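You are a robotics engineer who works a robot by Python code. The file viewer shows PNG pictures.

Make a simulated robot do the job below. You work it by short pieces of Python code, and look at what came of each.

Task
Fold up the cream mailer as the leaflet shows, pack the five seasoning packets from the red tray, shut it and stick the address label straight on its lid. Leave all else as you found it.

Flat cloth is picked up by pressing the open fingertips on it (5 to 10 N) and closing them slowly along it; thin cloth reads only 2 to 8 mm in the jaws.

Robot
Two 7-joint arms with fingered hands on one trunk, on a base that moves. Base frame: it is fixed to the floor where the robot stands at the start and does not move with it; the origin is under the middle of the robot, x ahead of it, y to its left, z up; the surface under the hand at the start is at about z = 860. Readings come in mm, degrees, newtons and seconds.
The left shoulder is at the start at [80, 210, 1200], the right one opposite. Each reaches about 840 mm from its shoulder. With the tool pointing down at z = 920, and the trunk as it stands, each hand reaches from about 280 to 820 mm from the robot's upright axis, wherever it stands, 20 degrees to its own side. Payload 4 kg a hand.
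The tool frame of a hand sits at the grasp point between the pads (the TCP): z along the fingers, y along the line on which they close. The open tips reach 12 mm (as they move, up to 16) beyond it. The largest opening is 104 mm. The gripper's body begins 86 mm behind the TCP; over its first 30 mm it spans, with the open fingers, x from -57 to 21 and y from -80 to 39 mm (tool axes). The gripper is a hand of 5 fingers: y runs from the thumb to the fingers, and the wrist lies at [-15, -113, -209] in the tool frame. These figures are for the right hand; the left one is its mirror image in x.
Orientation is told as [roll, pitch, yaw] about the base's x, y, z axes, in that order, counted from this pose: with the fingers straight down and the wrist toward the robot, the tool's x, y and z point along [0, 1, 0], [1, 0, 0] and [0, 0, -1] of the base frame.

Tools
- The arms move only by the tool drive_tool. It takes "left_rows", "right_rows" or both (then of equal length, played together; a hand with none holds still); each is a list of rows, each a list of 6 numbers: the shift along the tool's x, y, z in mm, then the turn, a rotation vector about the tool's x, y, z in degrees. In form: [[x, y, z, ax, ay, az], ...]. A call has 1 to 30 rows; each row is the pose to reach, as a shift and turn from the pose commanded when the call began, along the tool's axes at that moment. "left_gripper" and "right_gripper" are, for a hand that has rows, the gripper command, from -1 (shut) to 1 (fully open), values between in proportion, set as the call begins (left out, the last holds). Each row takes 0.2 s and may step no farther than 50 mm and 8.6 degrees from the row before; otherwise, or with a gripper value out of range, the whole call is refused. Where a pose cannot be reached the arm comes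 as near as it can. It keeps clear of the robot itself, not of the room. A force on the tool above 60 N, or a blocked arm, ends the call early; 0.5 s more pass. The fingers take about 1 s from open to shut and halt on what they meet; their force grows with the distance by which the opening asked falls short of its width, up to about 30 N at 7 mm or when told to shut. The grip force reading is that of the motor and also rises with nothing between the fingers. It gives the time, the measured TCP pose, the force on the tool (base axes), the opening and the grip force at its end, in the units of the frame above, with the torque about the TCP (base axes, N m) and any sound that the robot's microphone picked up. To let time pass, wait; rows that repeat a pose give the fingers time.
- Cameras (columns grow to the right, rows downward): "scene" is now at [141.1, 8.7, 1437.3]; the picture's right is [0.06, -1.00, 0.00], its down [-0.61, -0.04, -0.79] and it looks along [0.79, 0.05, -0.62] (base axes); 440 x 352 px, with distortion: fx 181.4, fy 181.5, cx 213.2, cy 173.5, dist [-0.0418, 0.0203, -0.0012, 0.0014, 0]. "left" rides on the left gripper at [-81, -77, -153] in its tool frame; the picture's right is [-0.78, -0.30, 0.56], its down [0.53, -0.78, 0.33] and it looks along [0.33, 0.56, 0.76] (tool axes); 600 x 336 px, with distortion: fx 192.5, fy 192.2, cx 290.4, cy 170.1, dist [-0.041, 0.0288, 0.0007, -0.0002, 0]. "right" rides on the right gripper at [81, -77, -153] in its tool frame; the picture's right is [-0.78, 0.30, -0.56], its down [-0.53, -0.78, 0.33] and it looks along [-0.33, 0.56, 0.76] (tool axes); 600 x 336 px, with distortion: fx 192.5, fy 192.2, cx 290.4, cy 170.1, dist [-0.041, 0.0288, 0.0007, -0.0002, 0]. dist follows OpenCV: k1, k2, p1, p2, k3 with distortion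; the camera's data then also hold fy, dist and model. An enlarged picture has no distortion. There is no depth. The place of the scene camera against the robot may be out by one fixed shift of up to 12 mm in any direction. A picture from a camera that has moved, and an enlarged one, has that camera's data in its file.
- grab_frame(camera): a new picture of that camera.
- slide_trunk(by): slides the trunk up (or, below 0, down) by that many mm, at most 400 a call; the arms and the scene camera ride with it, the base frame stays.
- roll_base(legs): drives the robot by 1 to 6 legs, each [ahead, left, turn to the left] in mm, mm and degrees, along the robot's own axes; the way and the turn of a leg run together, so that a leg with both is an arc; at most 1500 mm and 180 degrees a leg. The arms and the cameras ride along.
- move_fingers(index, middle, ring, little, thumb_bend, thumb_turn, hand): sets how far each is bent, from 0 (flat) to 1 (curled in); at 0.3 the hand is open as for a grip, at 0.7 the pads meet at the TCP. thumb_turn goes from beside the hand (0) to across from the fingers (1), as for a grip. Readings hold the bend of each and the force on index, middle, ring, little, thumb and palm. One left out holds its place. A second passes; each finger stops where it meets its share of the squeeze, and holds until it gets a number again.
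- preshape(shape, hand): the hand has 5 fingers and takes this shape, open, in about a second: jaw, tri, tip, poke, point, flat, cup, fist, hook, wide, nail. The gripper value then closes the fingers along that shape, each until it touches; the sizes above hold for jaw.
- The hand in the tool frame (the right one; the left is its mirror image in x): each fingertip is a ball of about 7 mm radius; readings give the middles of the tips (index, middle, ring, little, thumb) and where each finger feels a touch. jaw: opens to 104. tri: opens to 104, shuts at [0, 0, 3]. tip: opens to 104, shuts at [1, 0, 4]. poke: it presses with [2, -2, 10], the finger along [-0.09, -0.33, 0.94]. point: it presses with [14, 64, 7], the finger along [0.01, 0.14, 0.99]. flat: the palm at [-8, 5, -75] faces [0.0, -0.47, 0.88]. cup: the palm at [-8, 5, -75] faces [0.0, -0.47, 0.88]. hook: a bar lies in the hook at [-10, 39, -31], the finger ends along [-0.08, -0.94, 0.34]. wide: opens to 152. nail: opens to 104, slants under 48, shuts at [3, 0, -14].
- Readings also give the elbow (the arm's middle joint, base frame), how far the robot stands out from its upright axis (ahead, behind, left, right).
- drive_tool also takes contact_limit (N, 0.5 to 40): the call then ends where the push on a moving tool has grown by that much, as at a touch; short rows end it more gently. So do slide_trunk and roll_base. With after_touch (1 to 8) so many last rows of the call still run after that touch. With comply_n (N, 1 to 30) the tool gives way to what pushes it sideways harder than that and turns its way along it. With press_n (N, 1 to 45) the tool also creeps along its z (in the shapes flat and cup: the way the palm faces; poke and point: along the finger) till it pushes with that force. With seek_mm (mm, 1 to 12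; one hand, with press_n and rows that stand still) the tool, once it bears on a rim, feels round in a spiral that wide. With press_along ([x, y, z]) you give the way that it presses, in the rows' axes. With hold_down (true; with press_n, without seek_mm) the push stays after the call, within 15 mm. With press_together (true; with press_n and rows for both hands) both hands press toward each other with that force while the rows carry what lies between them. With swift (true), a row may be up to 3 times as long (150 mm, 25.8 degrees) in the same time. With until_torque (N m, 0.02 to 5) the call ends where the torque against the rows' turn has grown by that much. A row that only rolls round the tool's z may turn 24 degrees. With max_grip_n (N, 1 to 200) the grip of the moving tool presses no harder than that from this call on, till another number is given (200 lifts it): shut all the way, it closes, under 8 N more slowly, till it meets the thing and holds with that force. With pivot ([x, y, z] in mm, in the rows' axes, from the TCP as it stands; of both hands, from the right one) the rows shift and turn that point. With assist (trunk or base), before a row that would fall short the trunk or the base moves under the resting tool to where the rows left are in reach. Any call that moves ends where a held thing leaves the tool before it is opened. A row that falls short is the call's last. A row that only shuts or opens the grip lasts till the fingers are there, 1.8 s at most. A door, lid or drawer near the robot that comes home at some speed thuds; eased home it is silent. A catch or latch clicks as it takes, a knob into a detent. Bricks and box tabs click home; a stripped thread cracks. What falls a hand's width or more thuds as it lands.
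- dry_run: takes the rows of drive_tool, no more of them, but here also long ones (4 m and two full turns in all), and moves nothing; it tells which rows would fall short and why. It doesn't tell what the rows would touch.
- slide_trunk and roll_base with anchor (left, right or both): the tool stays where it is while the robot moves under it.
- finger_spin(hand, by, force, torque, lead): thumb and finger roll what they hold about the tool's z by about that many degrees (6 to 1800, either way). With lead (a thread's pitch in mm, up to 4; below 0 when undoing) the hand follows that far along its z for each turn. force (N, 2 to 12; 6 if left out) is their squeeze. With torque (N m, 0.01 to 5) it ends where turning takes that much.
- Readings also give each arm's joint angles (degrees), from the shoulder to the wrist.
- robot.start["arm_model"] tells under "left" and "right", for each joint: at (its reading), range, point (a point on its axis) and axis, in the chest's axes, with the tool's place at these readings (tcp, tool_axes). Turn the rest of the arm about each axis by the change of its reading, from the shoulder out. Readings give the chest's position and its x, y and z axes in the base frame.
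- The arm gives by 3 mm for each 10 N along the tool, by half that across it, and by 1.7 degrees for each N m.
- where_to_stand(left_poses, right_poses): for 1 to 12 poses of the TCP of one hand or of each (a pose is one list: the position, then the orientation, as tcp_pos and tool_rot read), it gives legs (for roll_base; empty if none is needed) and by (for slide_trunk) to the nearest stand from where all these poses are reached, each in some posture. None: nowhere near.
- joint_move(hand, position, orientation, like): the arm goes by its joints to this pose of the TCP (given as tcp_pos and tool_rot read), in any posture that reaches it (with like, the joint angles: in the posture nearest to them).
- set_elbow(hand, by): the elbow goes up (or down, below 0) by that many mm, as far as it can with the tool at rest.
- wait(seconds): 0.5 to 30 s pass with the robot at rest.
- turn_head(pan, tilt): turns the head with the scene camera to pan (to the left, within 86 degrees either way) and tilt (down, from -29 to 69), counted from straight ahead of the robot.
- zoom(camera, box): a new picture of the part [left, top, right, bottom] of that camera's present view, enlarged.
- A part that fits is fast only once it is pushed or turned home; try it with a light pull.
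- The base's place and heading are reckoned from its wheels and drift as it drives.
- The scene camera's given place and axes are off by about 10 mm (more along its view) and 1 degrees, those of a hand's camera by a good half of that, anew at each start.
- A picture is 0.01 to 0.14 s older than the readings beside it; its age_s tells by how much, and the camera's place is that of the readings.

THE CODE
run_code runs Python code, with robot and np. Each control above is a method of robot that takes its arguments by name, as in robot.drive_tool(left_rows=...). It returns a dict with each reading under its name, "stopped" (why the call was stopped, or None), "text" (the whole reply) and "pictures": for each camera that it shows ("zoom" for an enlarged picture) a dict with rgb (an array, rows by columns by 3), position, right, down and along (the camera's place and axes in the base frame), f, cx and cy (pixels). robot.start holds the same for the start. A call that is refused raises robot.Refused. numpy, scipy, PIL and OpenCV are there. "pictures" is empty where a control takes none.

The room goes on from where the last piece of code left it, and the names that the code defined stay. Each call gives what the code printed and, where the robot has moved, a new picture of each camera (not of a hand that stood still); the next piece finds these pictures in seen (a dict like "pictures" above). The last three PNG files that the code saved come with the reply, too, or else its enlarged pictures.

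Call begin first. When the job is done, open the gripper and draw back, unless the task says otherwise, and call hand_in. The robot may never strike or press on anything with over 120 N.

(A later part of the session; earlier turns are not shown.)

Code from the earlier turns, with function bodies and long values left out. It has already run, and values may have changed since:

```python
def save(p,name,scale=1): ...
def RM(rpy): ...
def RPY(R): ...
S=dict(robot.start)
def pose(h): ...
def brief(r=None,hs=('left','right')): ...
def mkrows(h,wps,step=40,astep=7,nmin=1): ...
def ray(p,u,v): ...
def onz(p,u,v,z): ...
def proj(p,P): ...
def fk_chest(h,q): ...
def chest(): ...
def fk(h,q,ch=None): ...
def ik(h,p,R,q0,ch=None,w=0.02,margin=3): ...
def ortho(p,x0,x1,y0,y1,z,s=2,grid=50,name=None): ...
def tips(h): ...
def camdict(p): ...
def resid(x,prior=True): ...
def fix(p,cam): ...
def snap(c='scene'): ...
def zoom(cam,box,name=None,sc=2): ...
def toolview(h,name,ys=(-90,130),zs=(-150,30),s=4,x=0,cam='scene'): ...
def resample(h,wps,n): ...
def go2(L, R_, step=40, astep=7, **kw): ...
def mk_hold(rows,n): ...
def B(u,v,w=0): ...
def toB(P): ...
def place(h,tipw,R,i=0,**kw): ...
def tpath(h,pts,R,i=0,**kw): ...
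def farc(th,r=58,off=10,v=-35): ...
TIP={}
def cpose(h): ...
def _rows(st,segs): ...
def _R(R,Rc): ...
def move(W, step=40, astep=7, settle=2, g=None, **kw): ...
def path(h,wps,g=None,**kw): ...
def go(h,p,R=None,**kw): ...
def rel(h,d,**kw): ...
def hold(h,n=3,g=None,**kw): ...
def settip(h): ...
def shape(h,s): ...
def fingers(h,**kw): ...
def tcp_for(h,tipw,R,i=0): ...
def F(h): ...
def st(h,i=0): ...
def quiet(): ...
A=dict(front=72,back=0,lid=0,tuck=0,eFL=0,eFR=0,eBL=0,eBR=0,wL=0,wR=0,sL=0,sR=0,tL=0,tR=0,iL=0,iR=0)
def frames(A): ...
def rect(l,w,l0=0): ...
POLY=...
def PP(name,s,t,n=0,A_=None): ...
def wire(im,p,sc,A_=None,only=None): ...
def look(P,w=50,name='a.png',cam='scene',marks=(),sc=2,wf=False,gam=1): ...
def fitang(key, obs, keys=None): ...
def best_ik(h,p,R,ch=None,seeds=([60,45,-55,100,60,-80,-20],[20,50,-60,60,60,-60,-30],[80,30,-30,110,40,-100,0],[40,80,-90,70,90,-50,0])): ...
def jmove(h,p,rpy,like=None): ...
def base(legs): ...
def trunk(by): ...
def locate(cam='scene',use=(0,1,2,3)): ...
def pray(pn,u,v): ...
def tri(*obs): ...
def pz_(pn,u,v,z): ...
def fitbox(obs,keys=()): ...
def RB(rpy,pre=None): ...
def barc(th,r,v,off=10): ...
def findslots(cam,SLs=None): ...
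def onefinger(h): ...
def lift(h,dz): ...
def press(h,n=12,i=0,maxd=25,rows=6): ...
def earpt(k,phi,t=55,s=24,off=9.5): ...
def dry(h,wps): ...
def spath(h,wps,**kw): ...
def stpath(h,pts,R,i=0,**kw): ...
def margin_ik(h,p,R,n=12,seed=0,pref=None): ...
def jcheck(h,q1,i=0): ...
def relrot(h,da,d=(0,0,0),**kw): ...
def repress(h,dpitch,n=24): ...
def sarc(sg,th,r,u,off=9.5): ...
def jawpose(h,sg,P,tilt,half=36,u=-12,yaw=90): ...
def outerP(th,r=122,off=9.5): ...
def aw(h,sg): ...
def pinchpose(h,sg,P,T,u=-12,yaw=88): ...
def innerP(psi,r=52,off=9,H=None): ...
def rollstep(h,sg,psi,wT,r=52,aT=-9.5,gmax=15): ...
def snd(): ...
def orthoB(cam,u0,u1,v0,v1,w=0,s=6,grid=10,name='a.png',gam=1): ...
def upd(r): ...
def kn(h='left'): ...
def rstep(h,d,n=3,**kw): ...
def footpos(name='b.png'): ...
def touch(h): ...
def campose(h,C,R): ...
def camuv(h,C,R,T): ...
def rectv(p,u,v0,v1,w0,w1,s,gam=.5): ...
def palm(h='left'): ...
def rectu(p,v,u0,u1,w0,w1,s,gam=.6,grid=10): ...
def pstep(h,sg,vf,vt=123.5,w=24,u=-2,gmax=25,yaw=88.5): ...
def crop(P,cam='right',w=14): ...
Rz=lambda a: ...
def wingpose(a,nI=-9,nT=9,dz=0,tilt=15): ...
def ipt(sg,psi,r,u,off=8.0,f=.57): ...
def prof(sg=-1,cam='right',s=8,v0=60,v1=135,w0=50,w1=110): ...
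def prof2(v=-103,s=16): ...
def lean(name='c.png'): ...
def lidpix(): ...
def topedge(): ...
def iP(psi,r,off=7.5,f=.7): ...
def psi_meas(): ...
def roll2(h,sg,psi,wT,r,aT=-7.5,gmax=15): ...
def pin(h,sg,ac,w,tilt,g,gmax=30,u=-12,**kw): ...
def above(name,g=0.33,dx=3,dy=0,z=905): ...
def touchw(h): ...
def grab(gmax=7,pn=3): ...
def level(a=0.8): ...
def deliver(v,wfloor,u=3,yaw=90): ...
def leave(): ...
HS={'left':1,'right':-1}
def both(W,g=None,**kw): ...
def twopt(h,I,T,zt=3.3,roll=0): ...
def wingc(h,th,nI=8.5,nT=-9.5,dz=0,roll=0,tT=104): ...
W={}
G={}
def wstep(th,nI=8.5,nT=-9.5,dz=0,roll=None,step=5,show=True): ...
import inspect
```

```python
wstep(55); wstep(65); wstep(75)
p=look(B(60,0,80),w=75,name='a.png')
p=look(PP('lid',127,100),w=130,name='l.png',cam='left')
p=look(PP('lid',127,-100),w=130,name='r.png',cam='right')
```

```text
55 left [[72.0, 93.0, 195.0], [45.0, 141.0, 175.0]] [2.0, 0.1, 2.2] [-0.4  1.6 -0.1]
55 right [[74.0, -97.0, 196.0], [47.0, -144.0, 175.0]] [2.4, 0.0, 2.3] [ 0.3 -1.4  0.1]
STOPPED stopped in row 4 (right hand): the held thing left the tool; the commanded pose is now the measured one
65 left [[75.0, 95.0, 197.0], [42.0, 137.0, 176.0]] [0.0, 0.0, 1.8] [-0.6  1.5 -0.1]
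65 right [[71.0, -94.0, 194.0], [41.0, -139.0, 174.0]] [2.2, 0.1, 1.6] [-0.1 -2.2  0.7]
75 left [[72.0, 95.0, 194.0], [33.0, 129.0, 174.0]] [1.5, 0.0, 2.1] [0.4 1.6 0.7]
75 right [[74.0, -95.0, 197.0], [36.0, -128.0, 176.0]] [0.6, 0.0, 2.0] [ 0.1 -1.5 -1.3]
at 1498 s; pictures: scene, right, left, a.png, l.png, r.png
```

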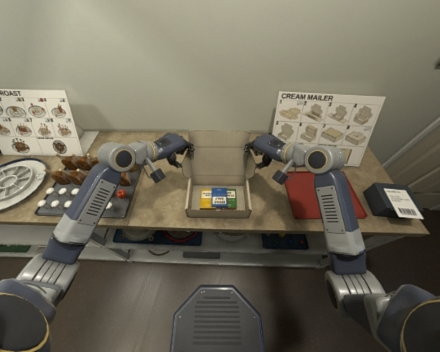

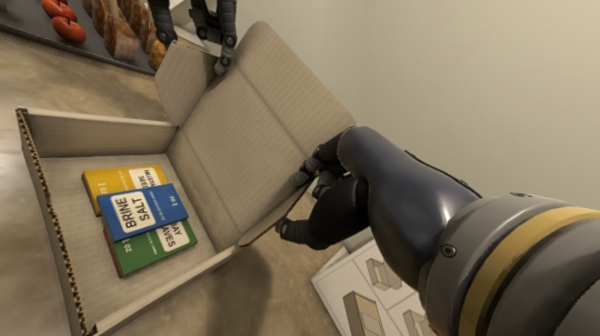

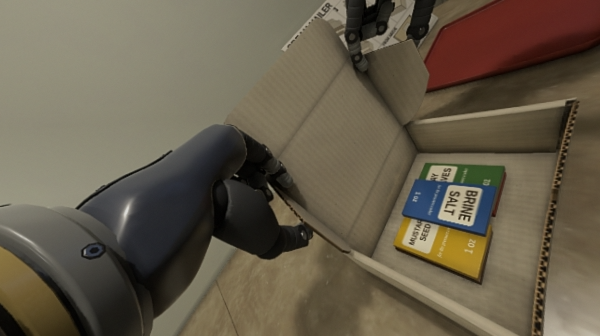

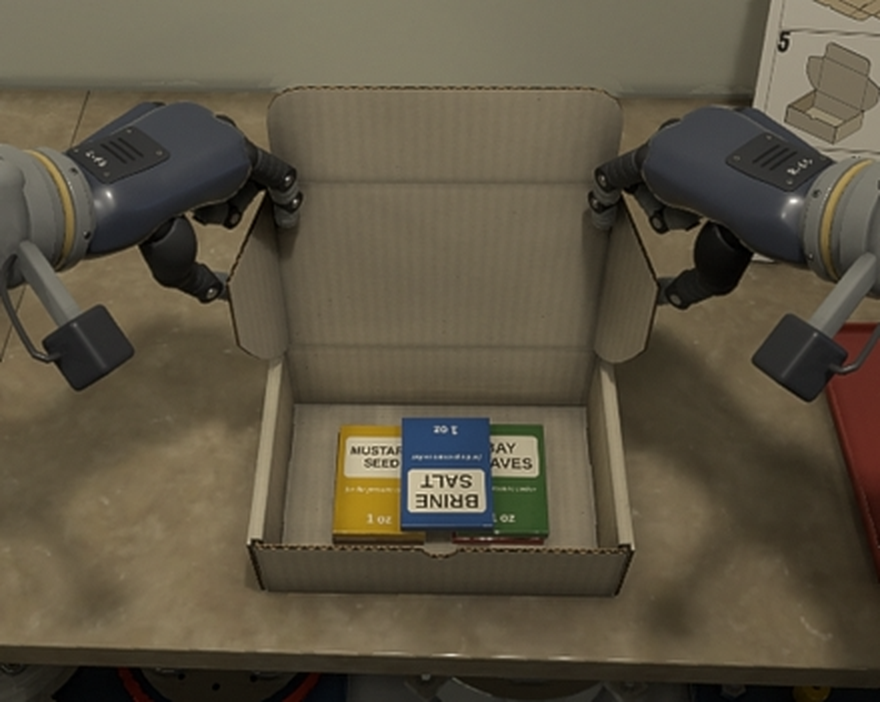

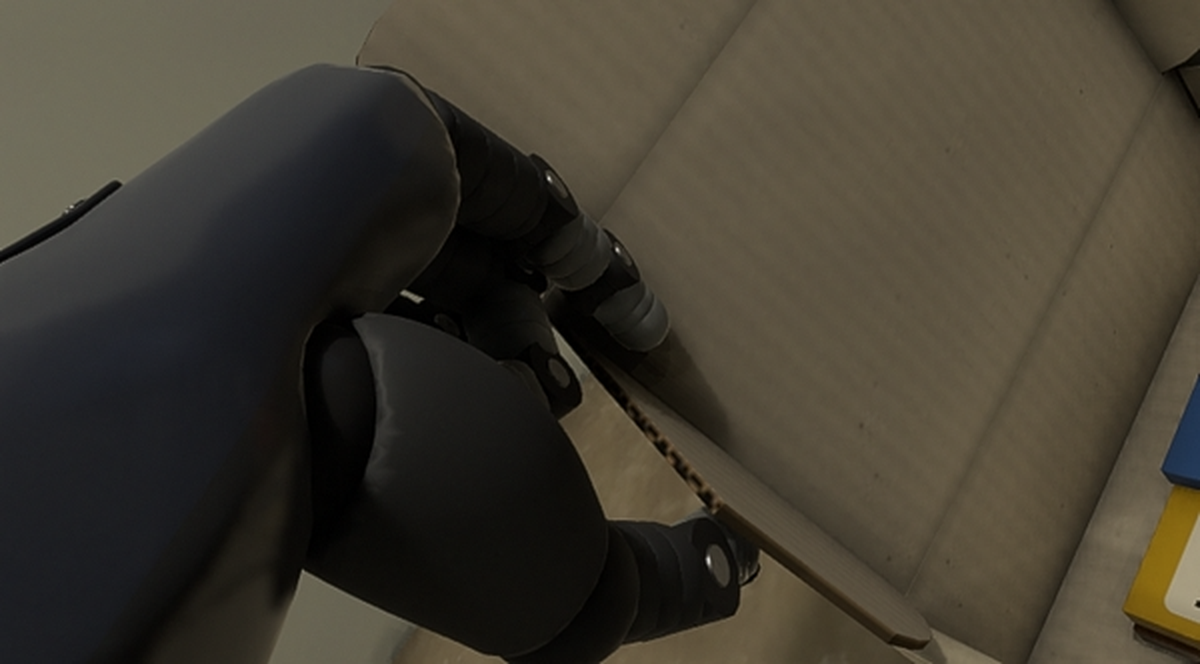

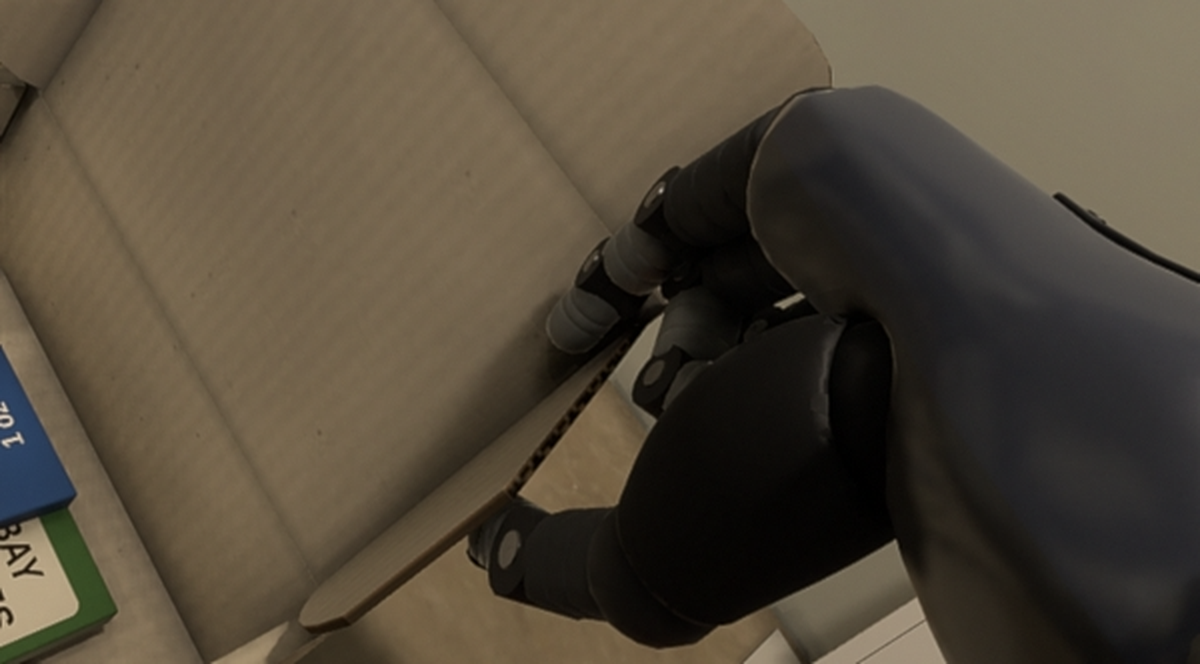

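```python
wstep(84); wstep(93)
p=look(B(60,0,80),w=75,name='a.png')
p=look(PP('lid',90,100),w=130,name='l.png',cam='left')
p=look(PP('lid',90,-100),w=130,name='r.png',cam='right')
```

```text
STOPPED stopped in row 3 (right hand): the held thing left the tool; the commanded pose is now the measured one
84 left [[72.0, 95.0, 195.0], [34.0, 127.0, 174.0]] [1.0, 0.1, 1.7] [0.7 1.  1.1]
84 right [[73.0, -95.0, 196.0], [33.0, -126.0, 175.0]] [1.0, 0.1, 1.7] [-0.4 -0.9  0.2]
STOPPED stopped in row 3 (right hand): the held thing left the tool; the commanded pose is now the measured one
93 left [[73.0, 95.0, 193.0], [34.0, 120.0, 174.0]] [0.8, 0.0, 1.6] [0.1 1.8 0.5]
93 right [[76.0, -96.0, 194.0], [34.0, -124.0, 173.0]] [0.7, 0.1, 1.1] [-0.5 -1.5  0.3]
at 1500 s; pictures: scene, right, left, a.png, l.png, r.png
```

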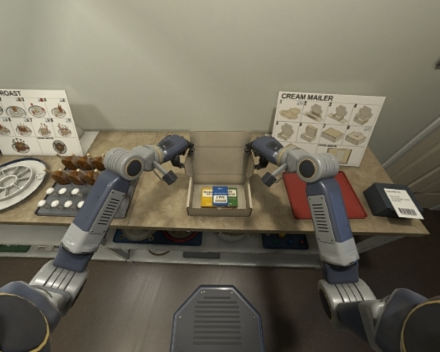

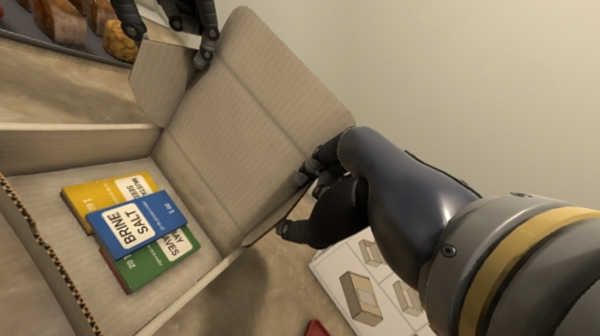

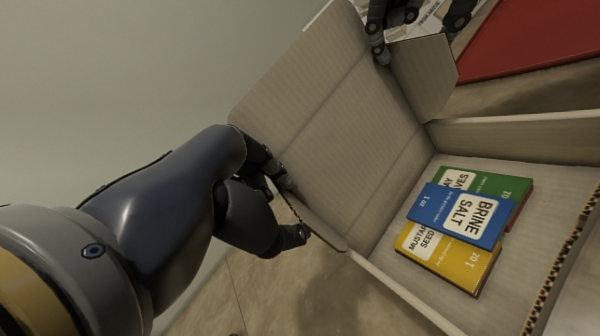

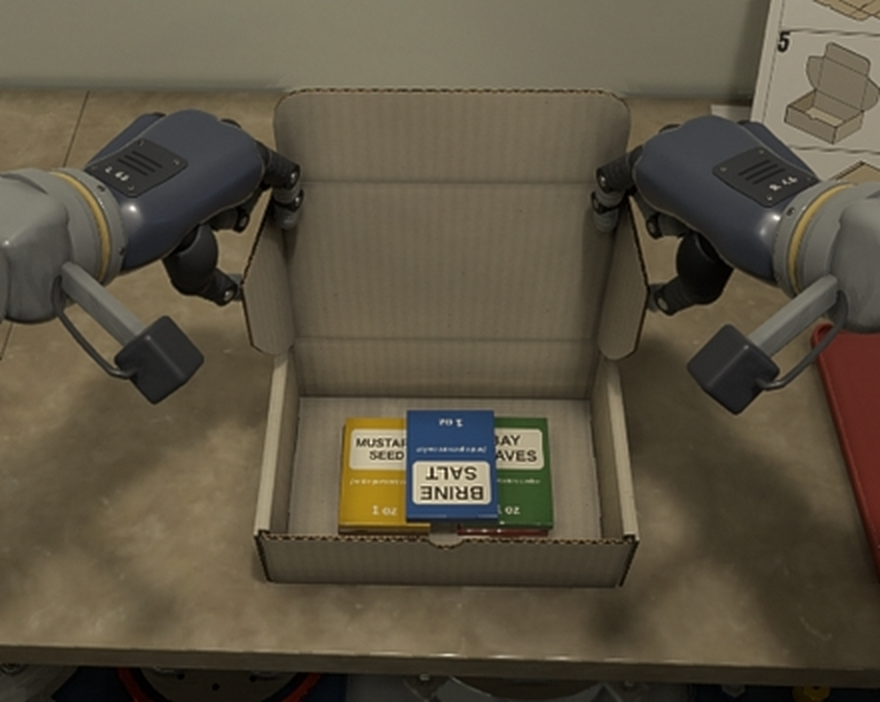

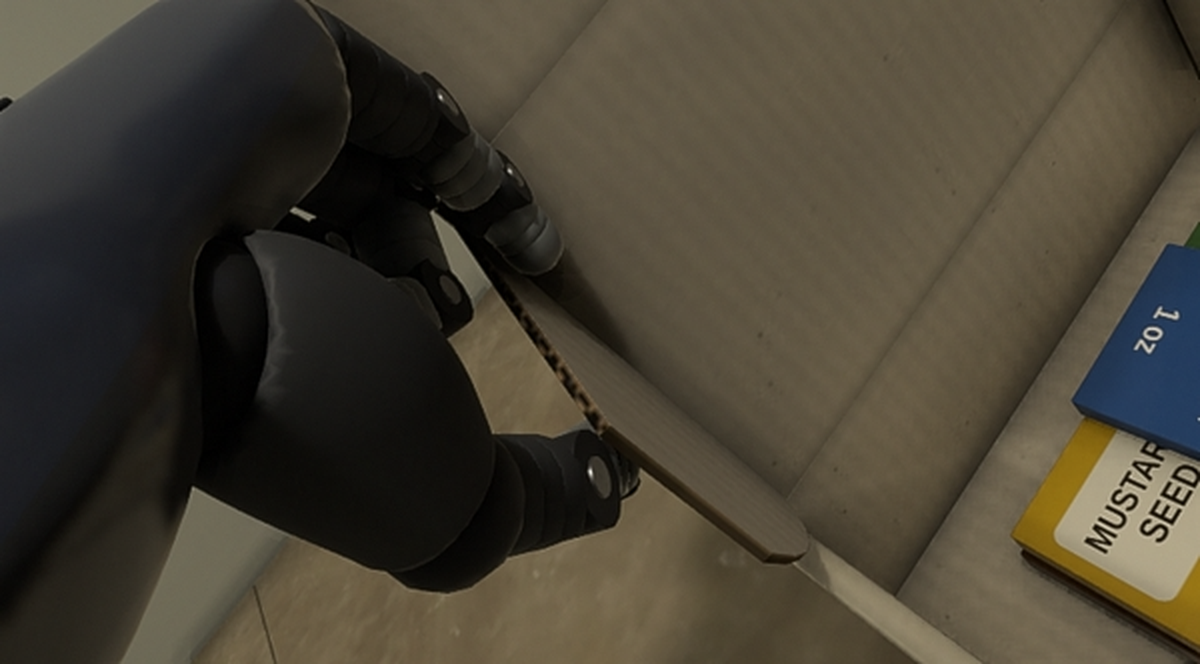

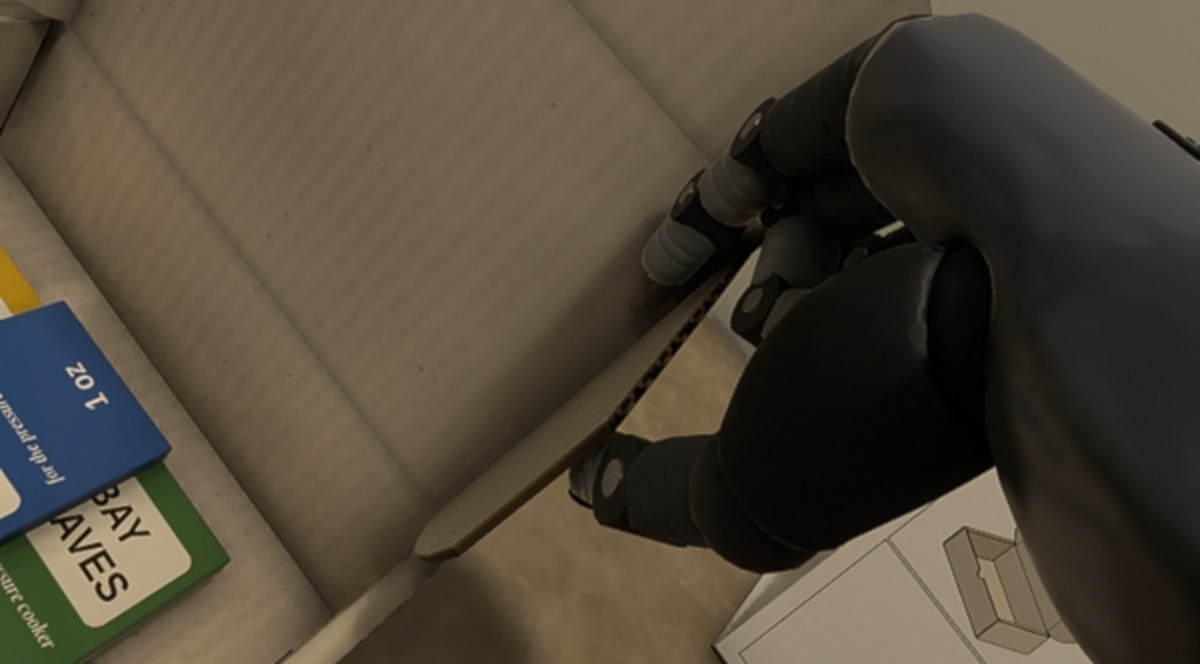

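```python
A.update(wL=82,wR=82)
fitbox([('a','sL',73,-76,257,533),('a','sR',73,-76,635,538),('a','sL',0,-76,269,581),('a','sR',0,-76,621,586),('a','wL',63,117,246,277),('a','wR',63,117,646,283),('a','wL',63,65,251,342),('a','wR',63,65,639,349),('a','tuck',64,0,453,91)],['wL','wR','lid'])
p=look(B(60,0,80),w=75,name='a.png',wf=True)
for h in HS: print(h,toB(tips(h)).round(0).tolist(),S[h+'_finger forces'],F(h),S[h+'_tool_rot'])
```

```text
BOX [727.5 537.4] -0.43 {'wL': 74.2, 'wR': 79.1, 'lid': -2.1} res [ 3.  -0.4 -1.8  0.6  4.5  1.  -5.2  1.8 -2.9  4.   3.3  3.7  2.8 -2.3 -3.4 -3.4 -0.2 -4.1]
left [[73.0, 99.0, 193.0], [38.0, 130.0, 230.0], [42.0, 148.0, 236.0], [46.0, 160.0, 243.0], [34.0, 125.0, 174.0]] [0.8, 0.0, 0.0, 0.1, 1.6, 0.1] [0.1 1.8 0.5] [0.5, -23.4, -33.7]
right [[74.0, -92.0, 194.0], [39.0, -123.0, 228.0], [42.0, -141.0, 237.0], [44.0, -153.0, 241.0], [32.0, -119.0, 173.0]] [0.7, 0.1, 0.0, 0.0, 1.1, 0.1] [-0.5 -1.5  0.3] [-0.1, -23.6, 31.1]
at 1500 s; pictures: a.png
```

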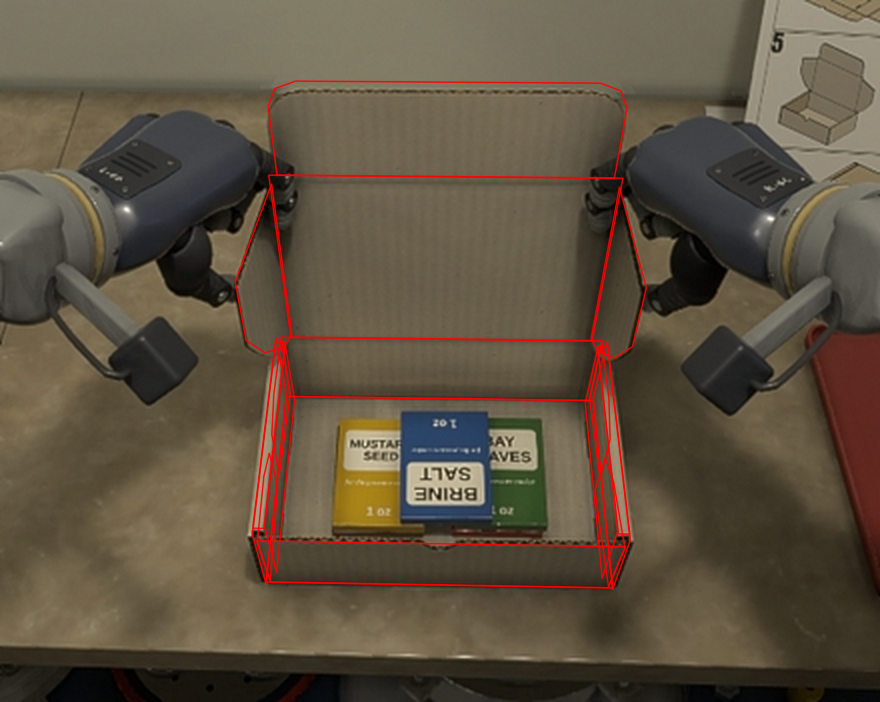

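```python
A['lid']=-1
wstep(88); wstep(88); wstep(96); 
p=look(B(60,0,80),w=75,name='a.png',wf=['lid','sL','sR'])
```

```text
88 left [[76.0, 95.0, 196.0], [33.0, 118.0, 176.0]] [0.2, 0.0, 1.5] [ 0.6  1.8 -1.1]
88 right [[76.0, -93.0, 196.0], [33.0, -117.0, 176.0]] [0.0, 0.0, 1.5] [-0.2 -1.6 -0.3]
88 left [[76.0, 95.0, 196.0], [30.0, 119.0, 176.0]] [0.5, 0.0, 1.1] [ 0.3  1.1 -0. ]
88 right [[76.0, -93.0, 196.0], [34.0, -117.0, 176.0]] [0.3, 0.0, 1.1] [-0.1 -1.4 -0.6]
STOPPED stopped in row 3 (left hand): the held thing left the tool; the commanded pose is now the measured one
96 left [[76.0, 94.0, 194.0], [34.0, 114.0, 174.0]] [0.0, 0.0, 1.4] [0.3 1.4 0.9]
96 right [[74.0, -94.0, 196.0], [33.0, -115.0, 177.0]] [0.2, 0.1, 1.3] [ 0.3 -1.2  0.2]
at 1504 s; pictures: scene, right, left, a.png
```

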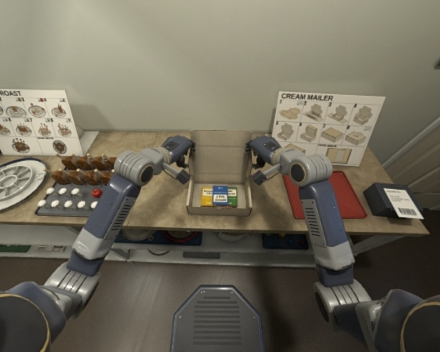

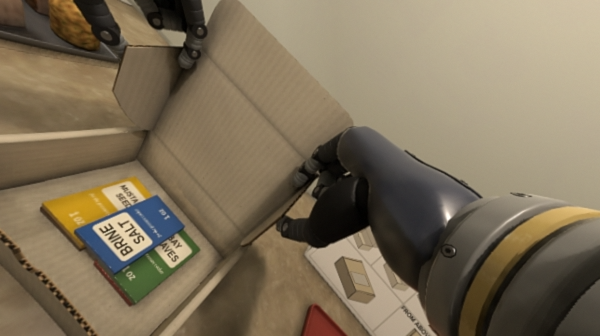

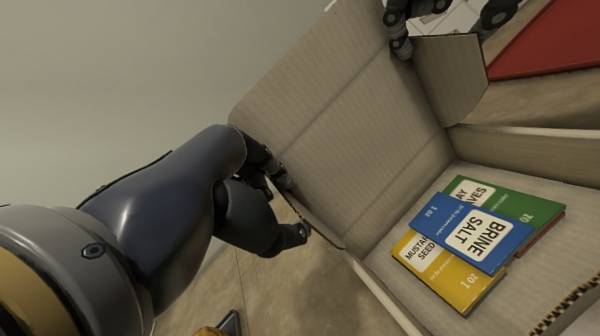

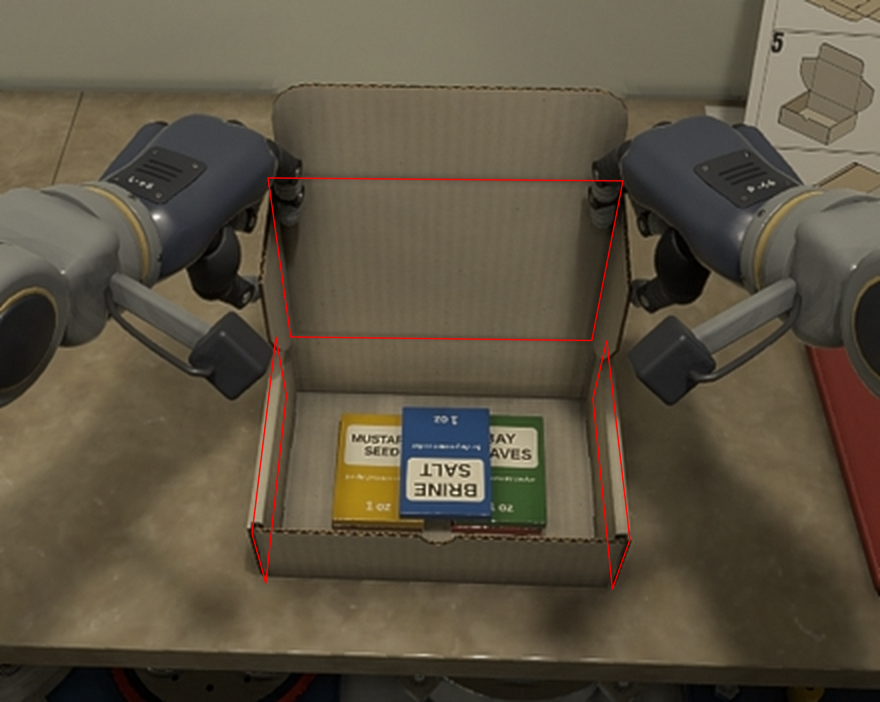

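```python
wstep(85,nI=13,roll=0); wstep(72,nI=15,roll=0); wstep(58,nI=16,nT=-11,roll=0)
p=look(B(60,0,80),w=75,name='a.png')
```

```text
85 left [[71.0, 94.0, 197.0], [34.0, 119.0, 178.0]] [0.0, 0.1, 1.0] [ 0.3  0.7 -0.3]
85 right [[73.0, -96.0, 196.0], [35.0, -121.0, 177.0]] [0.0, 0.0, 0.8] [-0.3 -0.6 -0. ]
72 left [[69.0, 93.0, 197.0], [38.0, 128.0, 178.0]] [0.0, 0.0, 0.5] [ 0.1  0.3 -0.1]
72 right [[69.0, -94.0, 197.0], [38.0, -130.0, 175.0]] [0.0, 0.0, 0.4] [ 0.3 -0.1 -0.1]
58 left [[70.0, 93.0, 196.0], [47.0, 141.0, 175.0]] [0.0, 0.0, 0.1] [-0.1 -0.  -0.4]
58 right [[69.0, -94.0, 195.0], [47.0, -142.0, 175.0]] [0.0, 0.1, 0.0] [ 0.3  0.1 -0.2]
at 1509 s; pictures: scene, right, left, a.png
```

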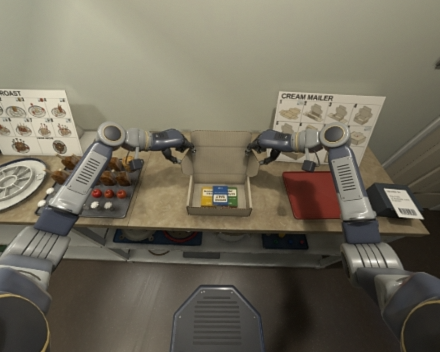

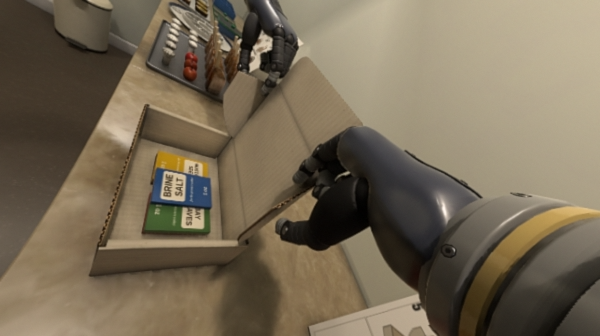

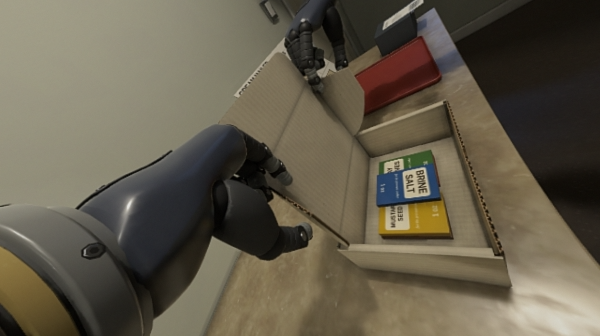

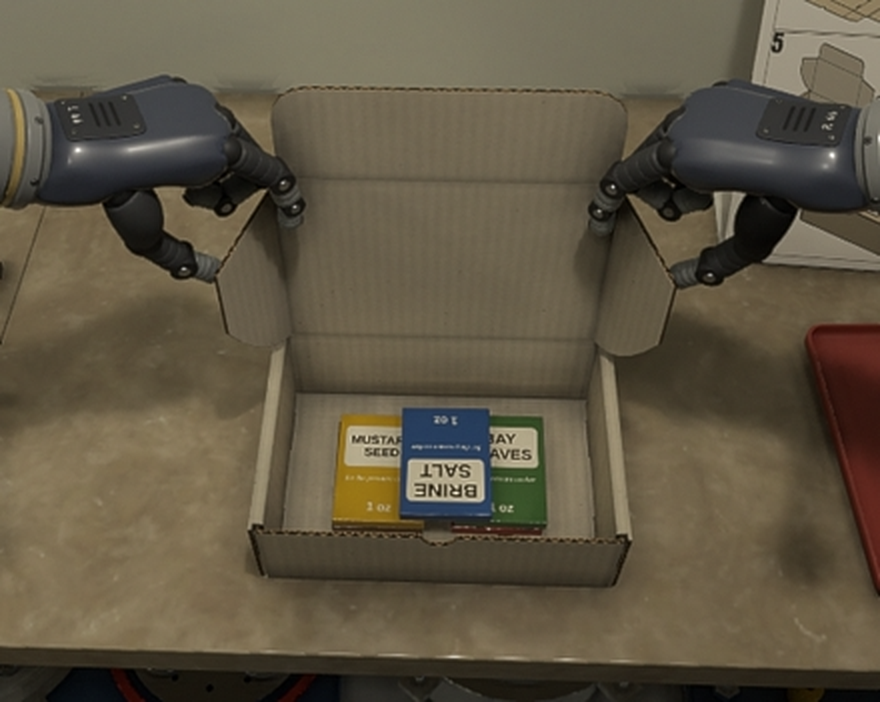

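```python
W={}
for h in HS:
    p,R=cpose(h); sg=HS[h]
    W[h]=[(p+[-4,0,20],R),(p+[-12,sg*10,45],R),(p+[-25,sg*70,70],R)]
both(W,step=12)
for h in HS: print(h,toB(tips(h)).round(0).tolist(),F(h))
p=look(B(60,0,80),w=75,name='a.png')
p=look(B(40,105,100),w=70,name='l.png',cam='left')
p=look(B(40,-105,100),w=70,name='r.png',cam='right')
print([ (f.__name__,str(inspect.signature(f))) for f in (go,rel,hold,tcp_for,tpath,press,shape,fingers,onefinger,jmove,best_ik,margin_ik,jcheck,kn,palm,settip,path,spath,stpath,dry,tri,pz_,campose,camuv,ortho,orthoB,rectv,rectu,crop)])
```

```text
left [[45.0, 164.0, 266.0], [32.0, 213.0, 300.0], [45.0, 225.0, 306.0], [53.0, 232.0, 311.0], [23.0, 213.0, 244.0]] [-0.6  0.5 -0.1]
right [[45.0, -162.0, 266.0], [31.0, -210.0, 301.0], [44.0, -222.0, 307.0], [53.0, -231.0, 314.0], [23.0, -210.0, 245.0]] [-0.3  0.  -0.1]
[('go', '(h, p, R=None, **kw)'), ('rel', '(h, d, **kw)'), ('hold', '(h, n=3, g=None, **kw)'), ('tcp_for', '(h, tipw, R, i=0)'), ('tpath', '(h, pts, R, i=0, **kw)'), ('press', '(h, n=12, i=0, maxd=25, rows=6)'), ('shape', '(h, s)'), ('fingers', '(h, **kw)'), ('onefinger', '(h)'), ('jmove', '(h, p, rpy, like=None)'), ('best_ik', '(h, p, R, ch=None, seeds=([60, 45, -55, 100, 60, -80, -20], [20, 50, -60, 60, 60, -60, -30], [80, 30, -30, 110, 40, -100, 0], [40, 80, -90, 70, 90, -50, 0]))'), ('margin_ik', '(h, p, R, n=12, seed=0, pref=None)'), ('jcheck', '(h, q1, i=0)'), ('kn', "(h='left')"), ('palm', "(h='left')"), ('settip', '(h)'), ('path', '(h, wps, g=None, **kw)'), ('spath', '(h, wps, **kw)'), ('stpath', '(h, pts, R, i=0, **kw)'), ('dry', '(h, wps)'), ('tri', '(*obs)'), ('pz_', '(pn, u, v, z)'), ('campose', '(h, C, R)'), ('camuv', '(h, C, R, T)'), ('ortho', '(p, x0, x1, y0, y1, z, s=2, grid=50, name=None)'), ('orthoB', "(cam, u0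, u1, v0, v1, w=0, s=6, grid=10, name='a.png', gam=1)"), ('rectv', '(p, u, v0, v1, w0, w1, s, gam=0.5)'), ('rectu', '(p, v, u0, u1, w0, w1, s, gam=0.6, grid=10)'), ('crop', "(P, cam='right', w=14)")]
at 1512 s; pictures: scene, right, left, a.png, l.png, r.png
```

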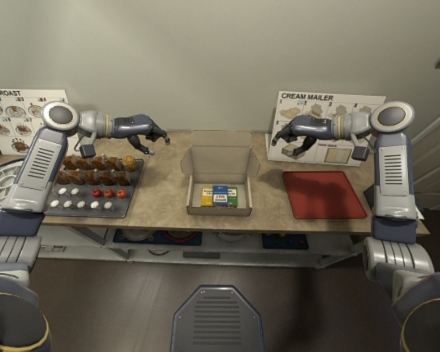

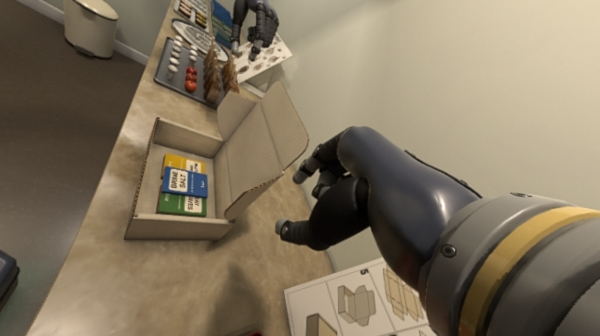

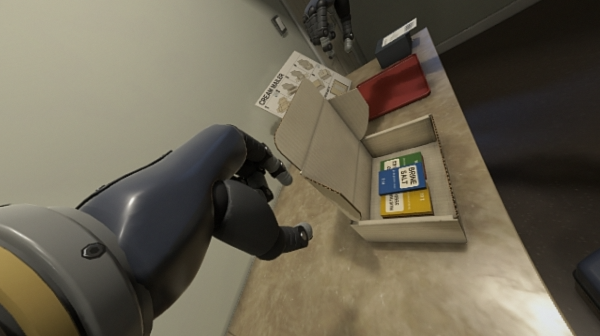

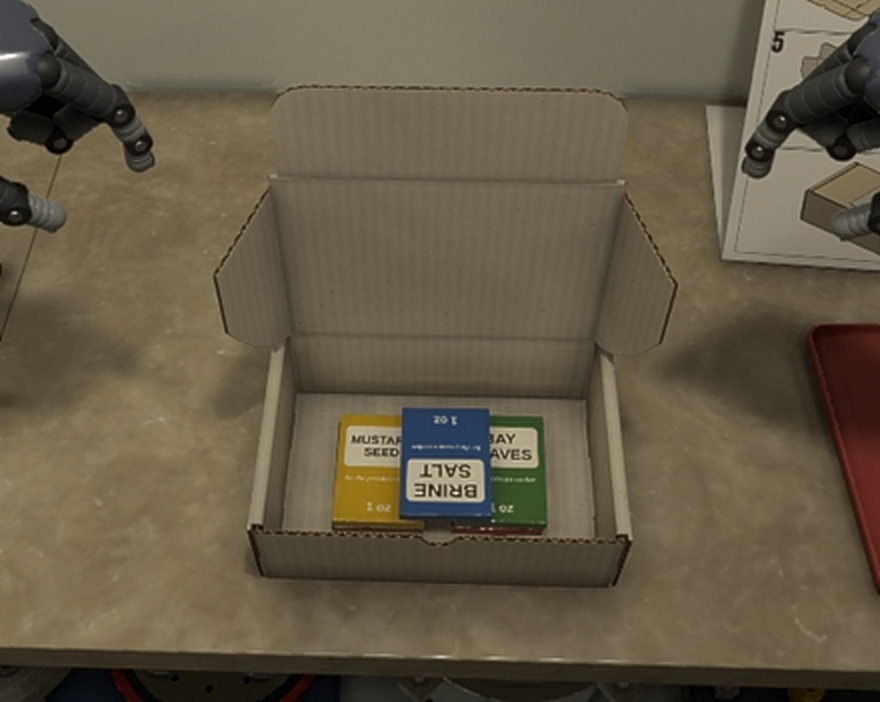

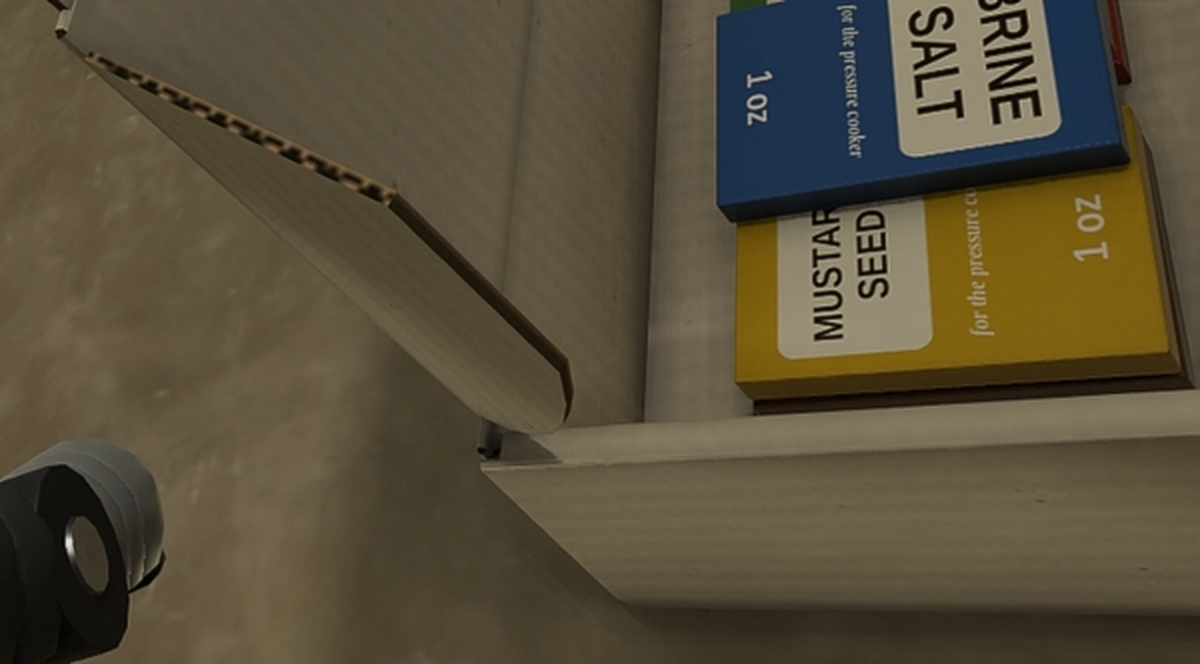

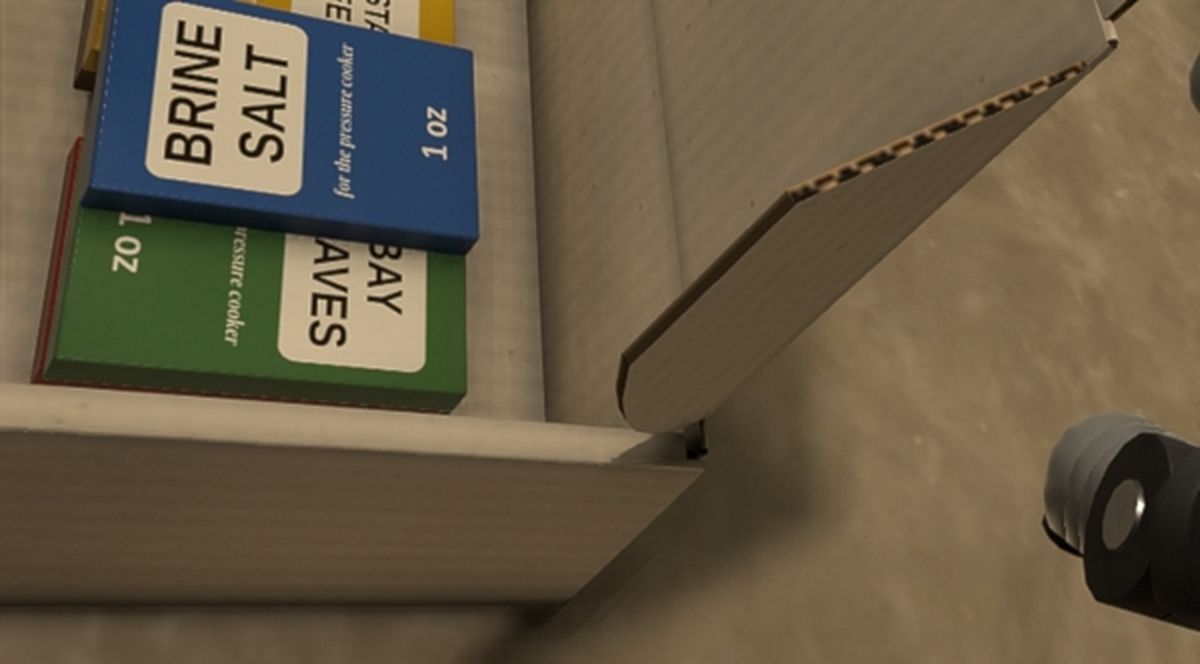

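```python
A.update(wL=62,wR=62)
POLY['lid']=[(0,-106),(145.5,-106),(145.5,106),(0,106)]
POLY['tuck']=[(0,-101),(48,-101),(60,-96),(64,-84),(64,84),(60,96),(48,101),(0,101)]
src=inspect.getsource(frames).replace("child(Fm['lid'],147,0","child(Fm['lid'],145.5,0"); exec(src)
fitbox([('a','sL',73,-76,252,527),('a','sR',73,-76,628,537),('a','sL',0,-76,265,576),('a','sR',0,-76,612,585),('a','wL',63,117,217,276),('a','wR',63,117,674,285),('a','wL',63,65,227,333),('a','wR',63,65,659,341),('a','tuck',64,0,449,89),('a','lid',145.5,106,271,177),('a','lid',145.5,-106,624,181)],['wL','wR','lid'])
p=look(B(60,0,80),w=75,name='a.png',wf=True)
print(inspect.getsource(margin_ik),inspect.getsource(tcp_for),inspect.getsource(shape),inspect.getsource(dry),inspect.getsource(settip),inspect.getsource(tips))
print(S['chest position'],S['left_joint angles'],S['right_joint angles'])
print([(j['range']) for j in robot.start['arm_model']['right']['joints']] if 'joints' in robot.start['arm_model']['right'] else robot.start['arm_model']['right'])
```

```text
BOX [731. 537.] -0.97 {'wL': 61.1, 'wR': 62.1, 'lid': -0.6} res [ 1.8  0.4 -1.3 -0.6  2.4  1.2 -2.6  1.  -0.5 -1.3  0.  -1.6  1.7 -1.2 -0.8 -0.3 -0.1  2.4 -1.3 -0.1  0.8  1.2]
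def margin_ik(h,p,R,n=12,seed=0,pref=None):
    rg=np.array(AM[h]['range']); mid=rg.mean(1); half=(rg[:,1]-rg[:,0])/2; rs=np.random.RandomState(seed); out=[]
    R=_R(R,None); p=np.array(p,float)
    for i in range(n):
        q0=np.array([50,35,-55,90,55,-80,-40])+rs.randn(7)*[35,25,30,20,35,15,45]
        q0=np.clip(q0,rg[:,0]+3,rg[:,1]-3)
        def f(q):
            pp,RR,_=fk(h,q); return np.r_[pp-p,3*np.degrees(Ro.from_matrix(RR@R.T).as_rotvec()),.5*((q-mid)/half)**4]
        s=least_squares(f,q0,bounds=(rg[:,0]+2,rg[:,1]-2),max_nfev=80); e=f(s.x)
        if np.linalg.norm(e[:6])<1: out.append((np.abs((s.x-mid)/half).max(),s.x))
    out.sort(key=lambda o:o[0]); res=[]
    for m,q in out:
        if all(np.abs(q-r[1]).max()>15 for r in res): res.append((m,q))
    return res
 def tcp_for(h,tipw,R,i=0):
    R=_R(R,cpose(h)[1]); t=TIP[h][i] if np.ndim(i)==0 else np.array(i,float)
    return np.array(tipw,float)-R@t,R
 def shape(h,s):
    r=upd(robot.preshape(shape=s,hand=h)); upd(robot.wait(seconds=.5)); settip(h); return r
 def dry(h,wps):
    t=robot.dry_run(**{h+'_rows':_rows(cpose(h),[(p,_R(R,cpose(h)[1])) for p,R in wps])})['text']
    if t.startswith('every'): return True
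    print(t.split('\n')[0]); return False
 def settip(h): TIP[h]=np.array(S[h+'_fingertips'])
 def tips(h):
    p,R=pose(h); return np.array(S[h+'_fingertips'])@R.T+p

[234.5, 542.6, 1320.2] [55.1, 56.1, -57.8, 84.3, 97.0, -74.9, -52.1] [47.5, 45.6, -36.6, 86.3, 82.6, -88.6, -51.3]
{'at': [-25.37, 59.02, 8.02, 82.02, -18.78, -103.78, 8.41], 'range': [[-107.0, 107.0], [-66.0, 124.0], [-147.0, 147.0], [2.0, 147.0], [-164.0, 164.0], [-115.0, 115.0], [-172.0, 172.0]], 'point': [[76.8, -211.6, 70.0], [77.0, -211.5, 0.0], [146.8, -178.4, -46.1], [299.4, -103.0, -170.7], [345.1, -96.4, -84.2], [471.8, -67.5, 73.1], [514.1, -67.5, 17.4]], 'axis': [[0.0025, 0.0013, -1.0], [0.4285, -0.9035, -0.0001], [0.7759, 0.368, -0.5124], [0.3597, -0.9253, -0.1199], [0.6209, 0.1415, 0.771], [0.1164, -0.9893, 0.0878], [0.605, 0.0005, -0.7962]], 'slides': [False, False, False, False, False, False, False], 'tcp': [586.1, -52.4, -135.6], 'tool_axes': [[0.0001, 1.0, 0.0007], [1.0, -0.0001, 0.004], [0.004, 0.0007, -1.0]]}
at 1512 s; pictures: a.png
```

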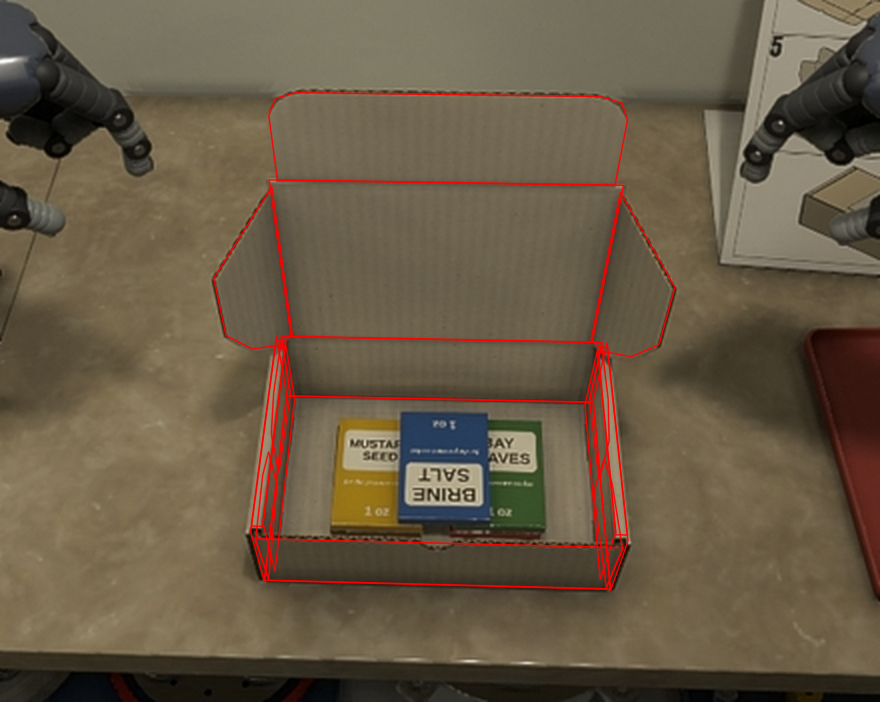

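```python
R1=RB([0,-38,15])
W={'right':[(B(-20,-190,270),RB([0,-28,45])),(B(-110,-130,230),R1)]}
both(W)
shape('right','flat'); print(TIP['right'])
shape('left','poke'); print(TIP['left'])
for h in HS: print(h,toB(tips(h)).round(0).tolist(),S[h+'_joint angles'],S[h+'_bend'])
```

```text
[[ 11.2  96.2 -24.5]
 [-11.5 105.8 -20.3]
 [-32.   96.5 -24.2]
 [-54.9  75.  -35.8]
 [ 39.5  57.2 -47.6]]
[[ -1.7   1.4   2.7]
 [  9.1  -2.2 -47.6]
 [ 25.3  -6.7 -55.7]
 [ 36.7  -8.7 -61. ]
 [ -6.8  -2.8 -40.1]]
left [[28.0, 187.0, 257.0], [28.0, 212.0, 302.0], [40.0, 226.0, 308.0], [48.0, 234.0, 312.0], [15.0, 204.0, 295.0]] [54.9, 56.1, -57.8, 83.9, 97.0, -74.8, -52.3] [0.71, 0.93, 0.95, 0.96, 1.0, 1.0]
right [[-53.0, -104.0, 307.0], [-37.0, -124.0, 310.0], [-41.0, -146.0, 307.0], [-59.0, -174.0, 303.0], [-104.0, -89.0, 302.0]] [23.7, -36.6, -16.1, 140.6, 33.0, -39.8, -42.7] [0.0, 0.0, 0.01, 0.01, 0.7, 0.0]
at 1519 s; pictures: scene, right, left
```

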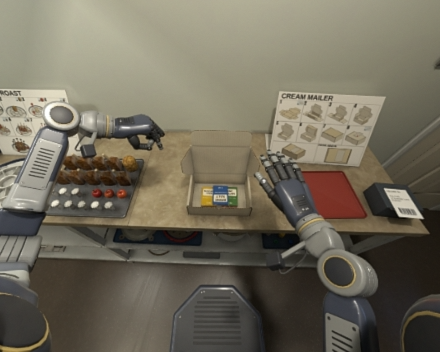

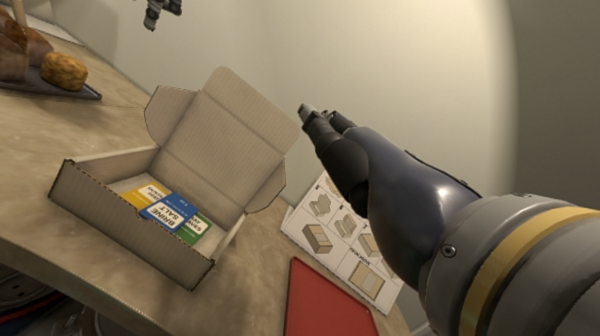

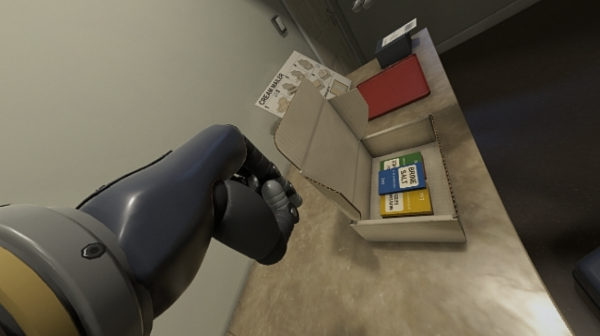

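```python
RR=RB([0,-40,15]); RL=RB([0,-20,-66])
def rprop(s=126,n=8.5,v=0,R=None): return tcp_for('right',PP('lid',s,v,n),RR if R is None else R,1)
def lpush(th,s=50,n=-9.5,v=0,R=None): return tcp_for('left',PP('tuck',s,v,n,{'tuck':th}),RL if R is None else R,0)
for w,h in ((rprop(),'right'),(lpush(0),'left'),(lpush(105),'left')):
    print(h,[(round(m,2),q.round(0).tolist()) for m,q in margin_ik(h,*w,n=5)][:2])
Wr=[rprop(190,90,0),rprop(128,40,0)]
Wl=[tcp_for('left',PP('tuck',95,150,-5),RL,0),lpush(0,95,-22,0),lpush(0,50,-22,0)]
print(dry('right',Wr+[rprop()]),dry('left',Wl+[lpush(t) for t in(0,30,60,90,110)]))
```

```text
right [(np.float64(0.39), [19.0, -8.0, -44.0, 99.0, -39.0, -20.0, 35.0]), (np.float64(0.47), [46.0, -16.0, -63.0, 99.0, -21.0, -15.0, 7.0])]
left [(np.float64(0.53), [23.0, 65.0, -58.0, 70.0, 86.0, -60.0, -38.0]), (np.float64(0.69), [4.0, 52.0, -19.0, 70.0, 59.0, -80.0, -44.0])]
left [(np.float64(0.5), [32.0, 53.0, -65.0, 86.0, 78.0, -57.0, -33.0]), (np.float64(0.58), [25.0, 45.0, -50.0, 86.0, 69.0, -67.0, -36.0])]
True True
at 1519 s; pictures: scene
```

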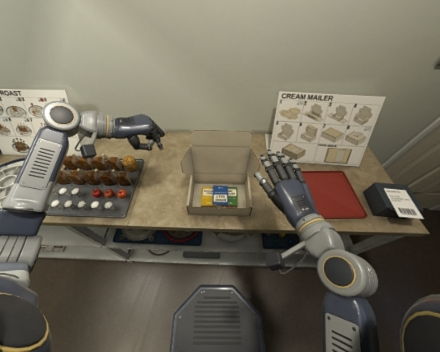

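```python
both({'right':Wr+[rprop(126,16)]},step=25)
both({'left':Wl},step=20)
for h in HS: print(h,toB(tips(h)).round(0).tolist(),S[h+'_finger forces'],F(h))
p=look(B(60,0,150),w=75,name='a.png',wf=['lid','tuck'])
p=look(B(80,0,220),w=100,name='l.png',cam='left')
p=look(B(80,0,220),w=100,name='r.png',cam='right')
```

```text
left [[108.0, 0.0, 263.0], [111.0, 23.0, 310.0], [123.0, 36.0, 316.0], [132.0, 44.0, 320.0], [98.0, 16.0, 303.0]] [0.0, 0.0, 0.1, 0.0, 0.1, 0.0] [ 0.1 -0.4 -0.1]
right [[52.0, 21.0, 194.0], [68.0, 2.0, 197.0], [64.0, -21.0, 194.0], [47.0, -49.0, 189.0], [2.0, 37.0, 187.0]] [0.1, 0.0, 0.0, 0.1, 0.1, 0.0] [ 0.3 -0.2 -0.1]
at 1527 s; pictures: scene, right, left, a.png, l.png, r.png
```

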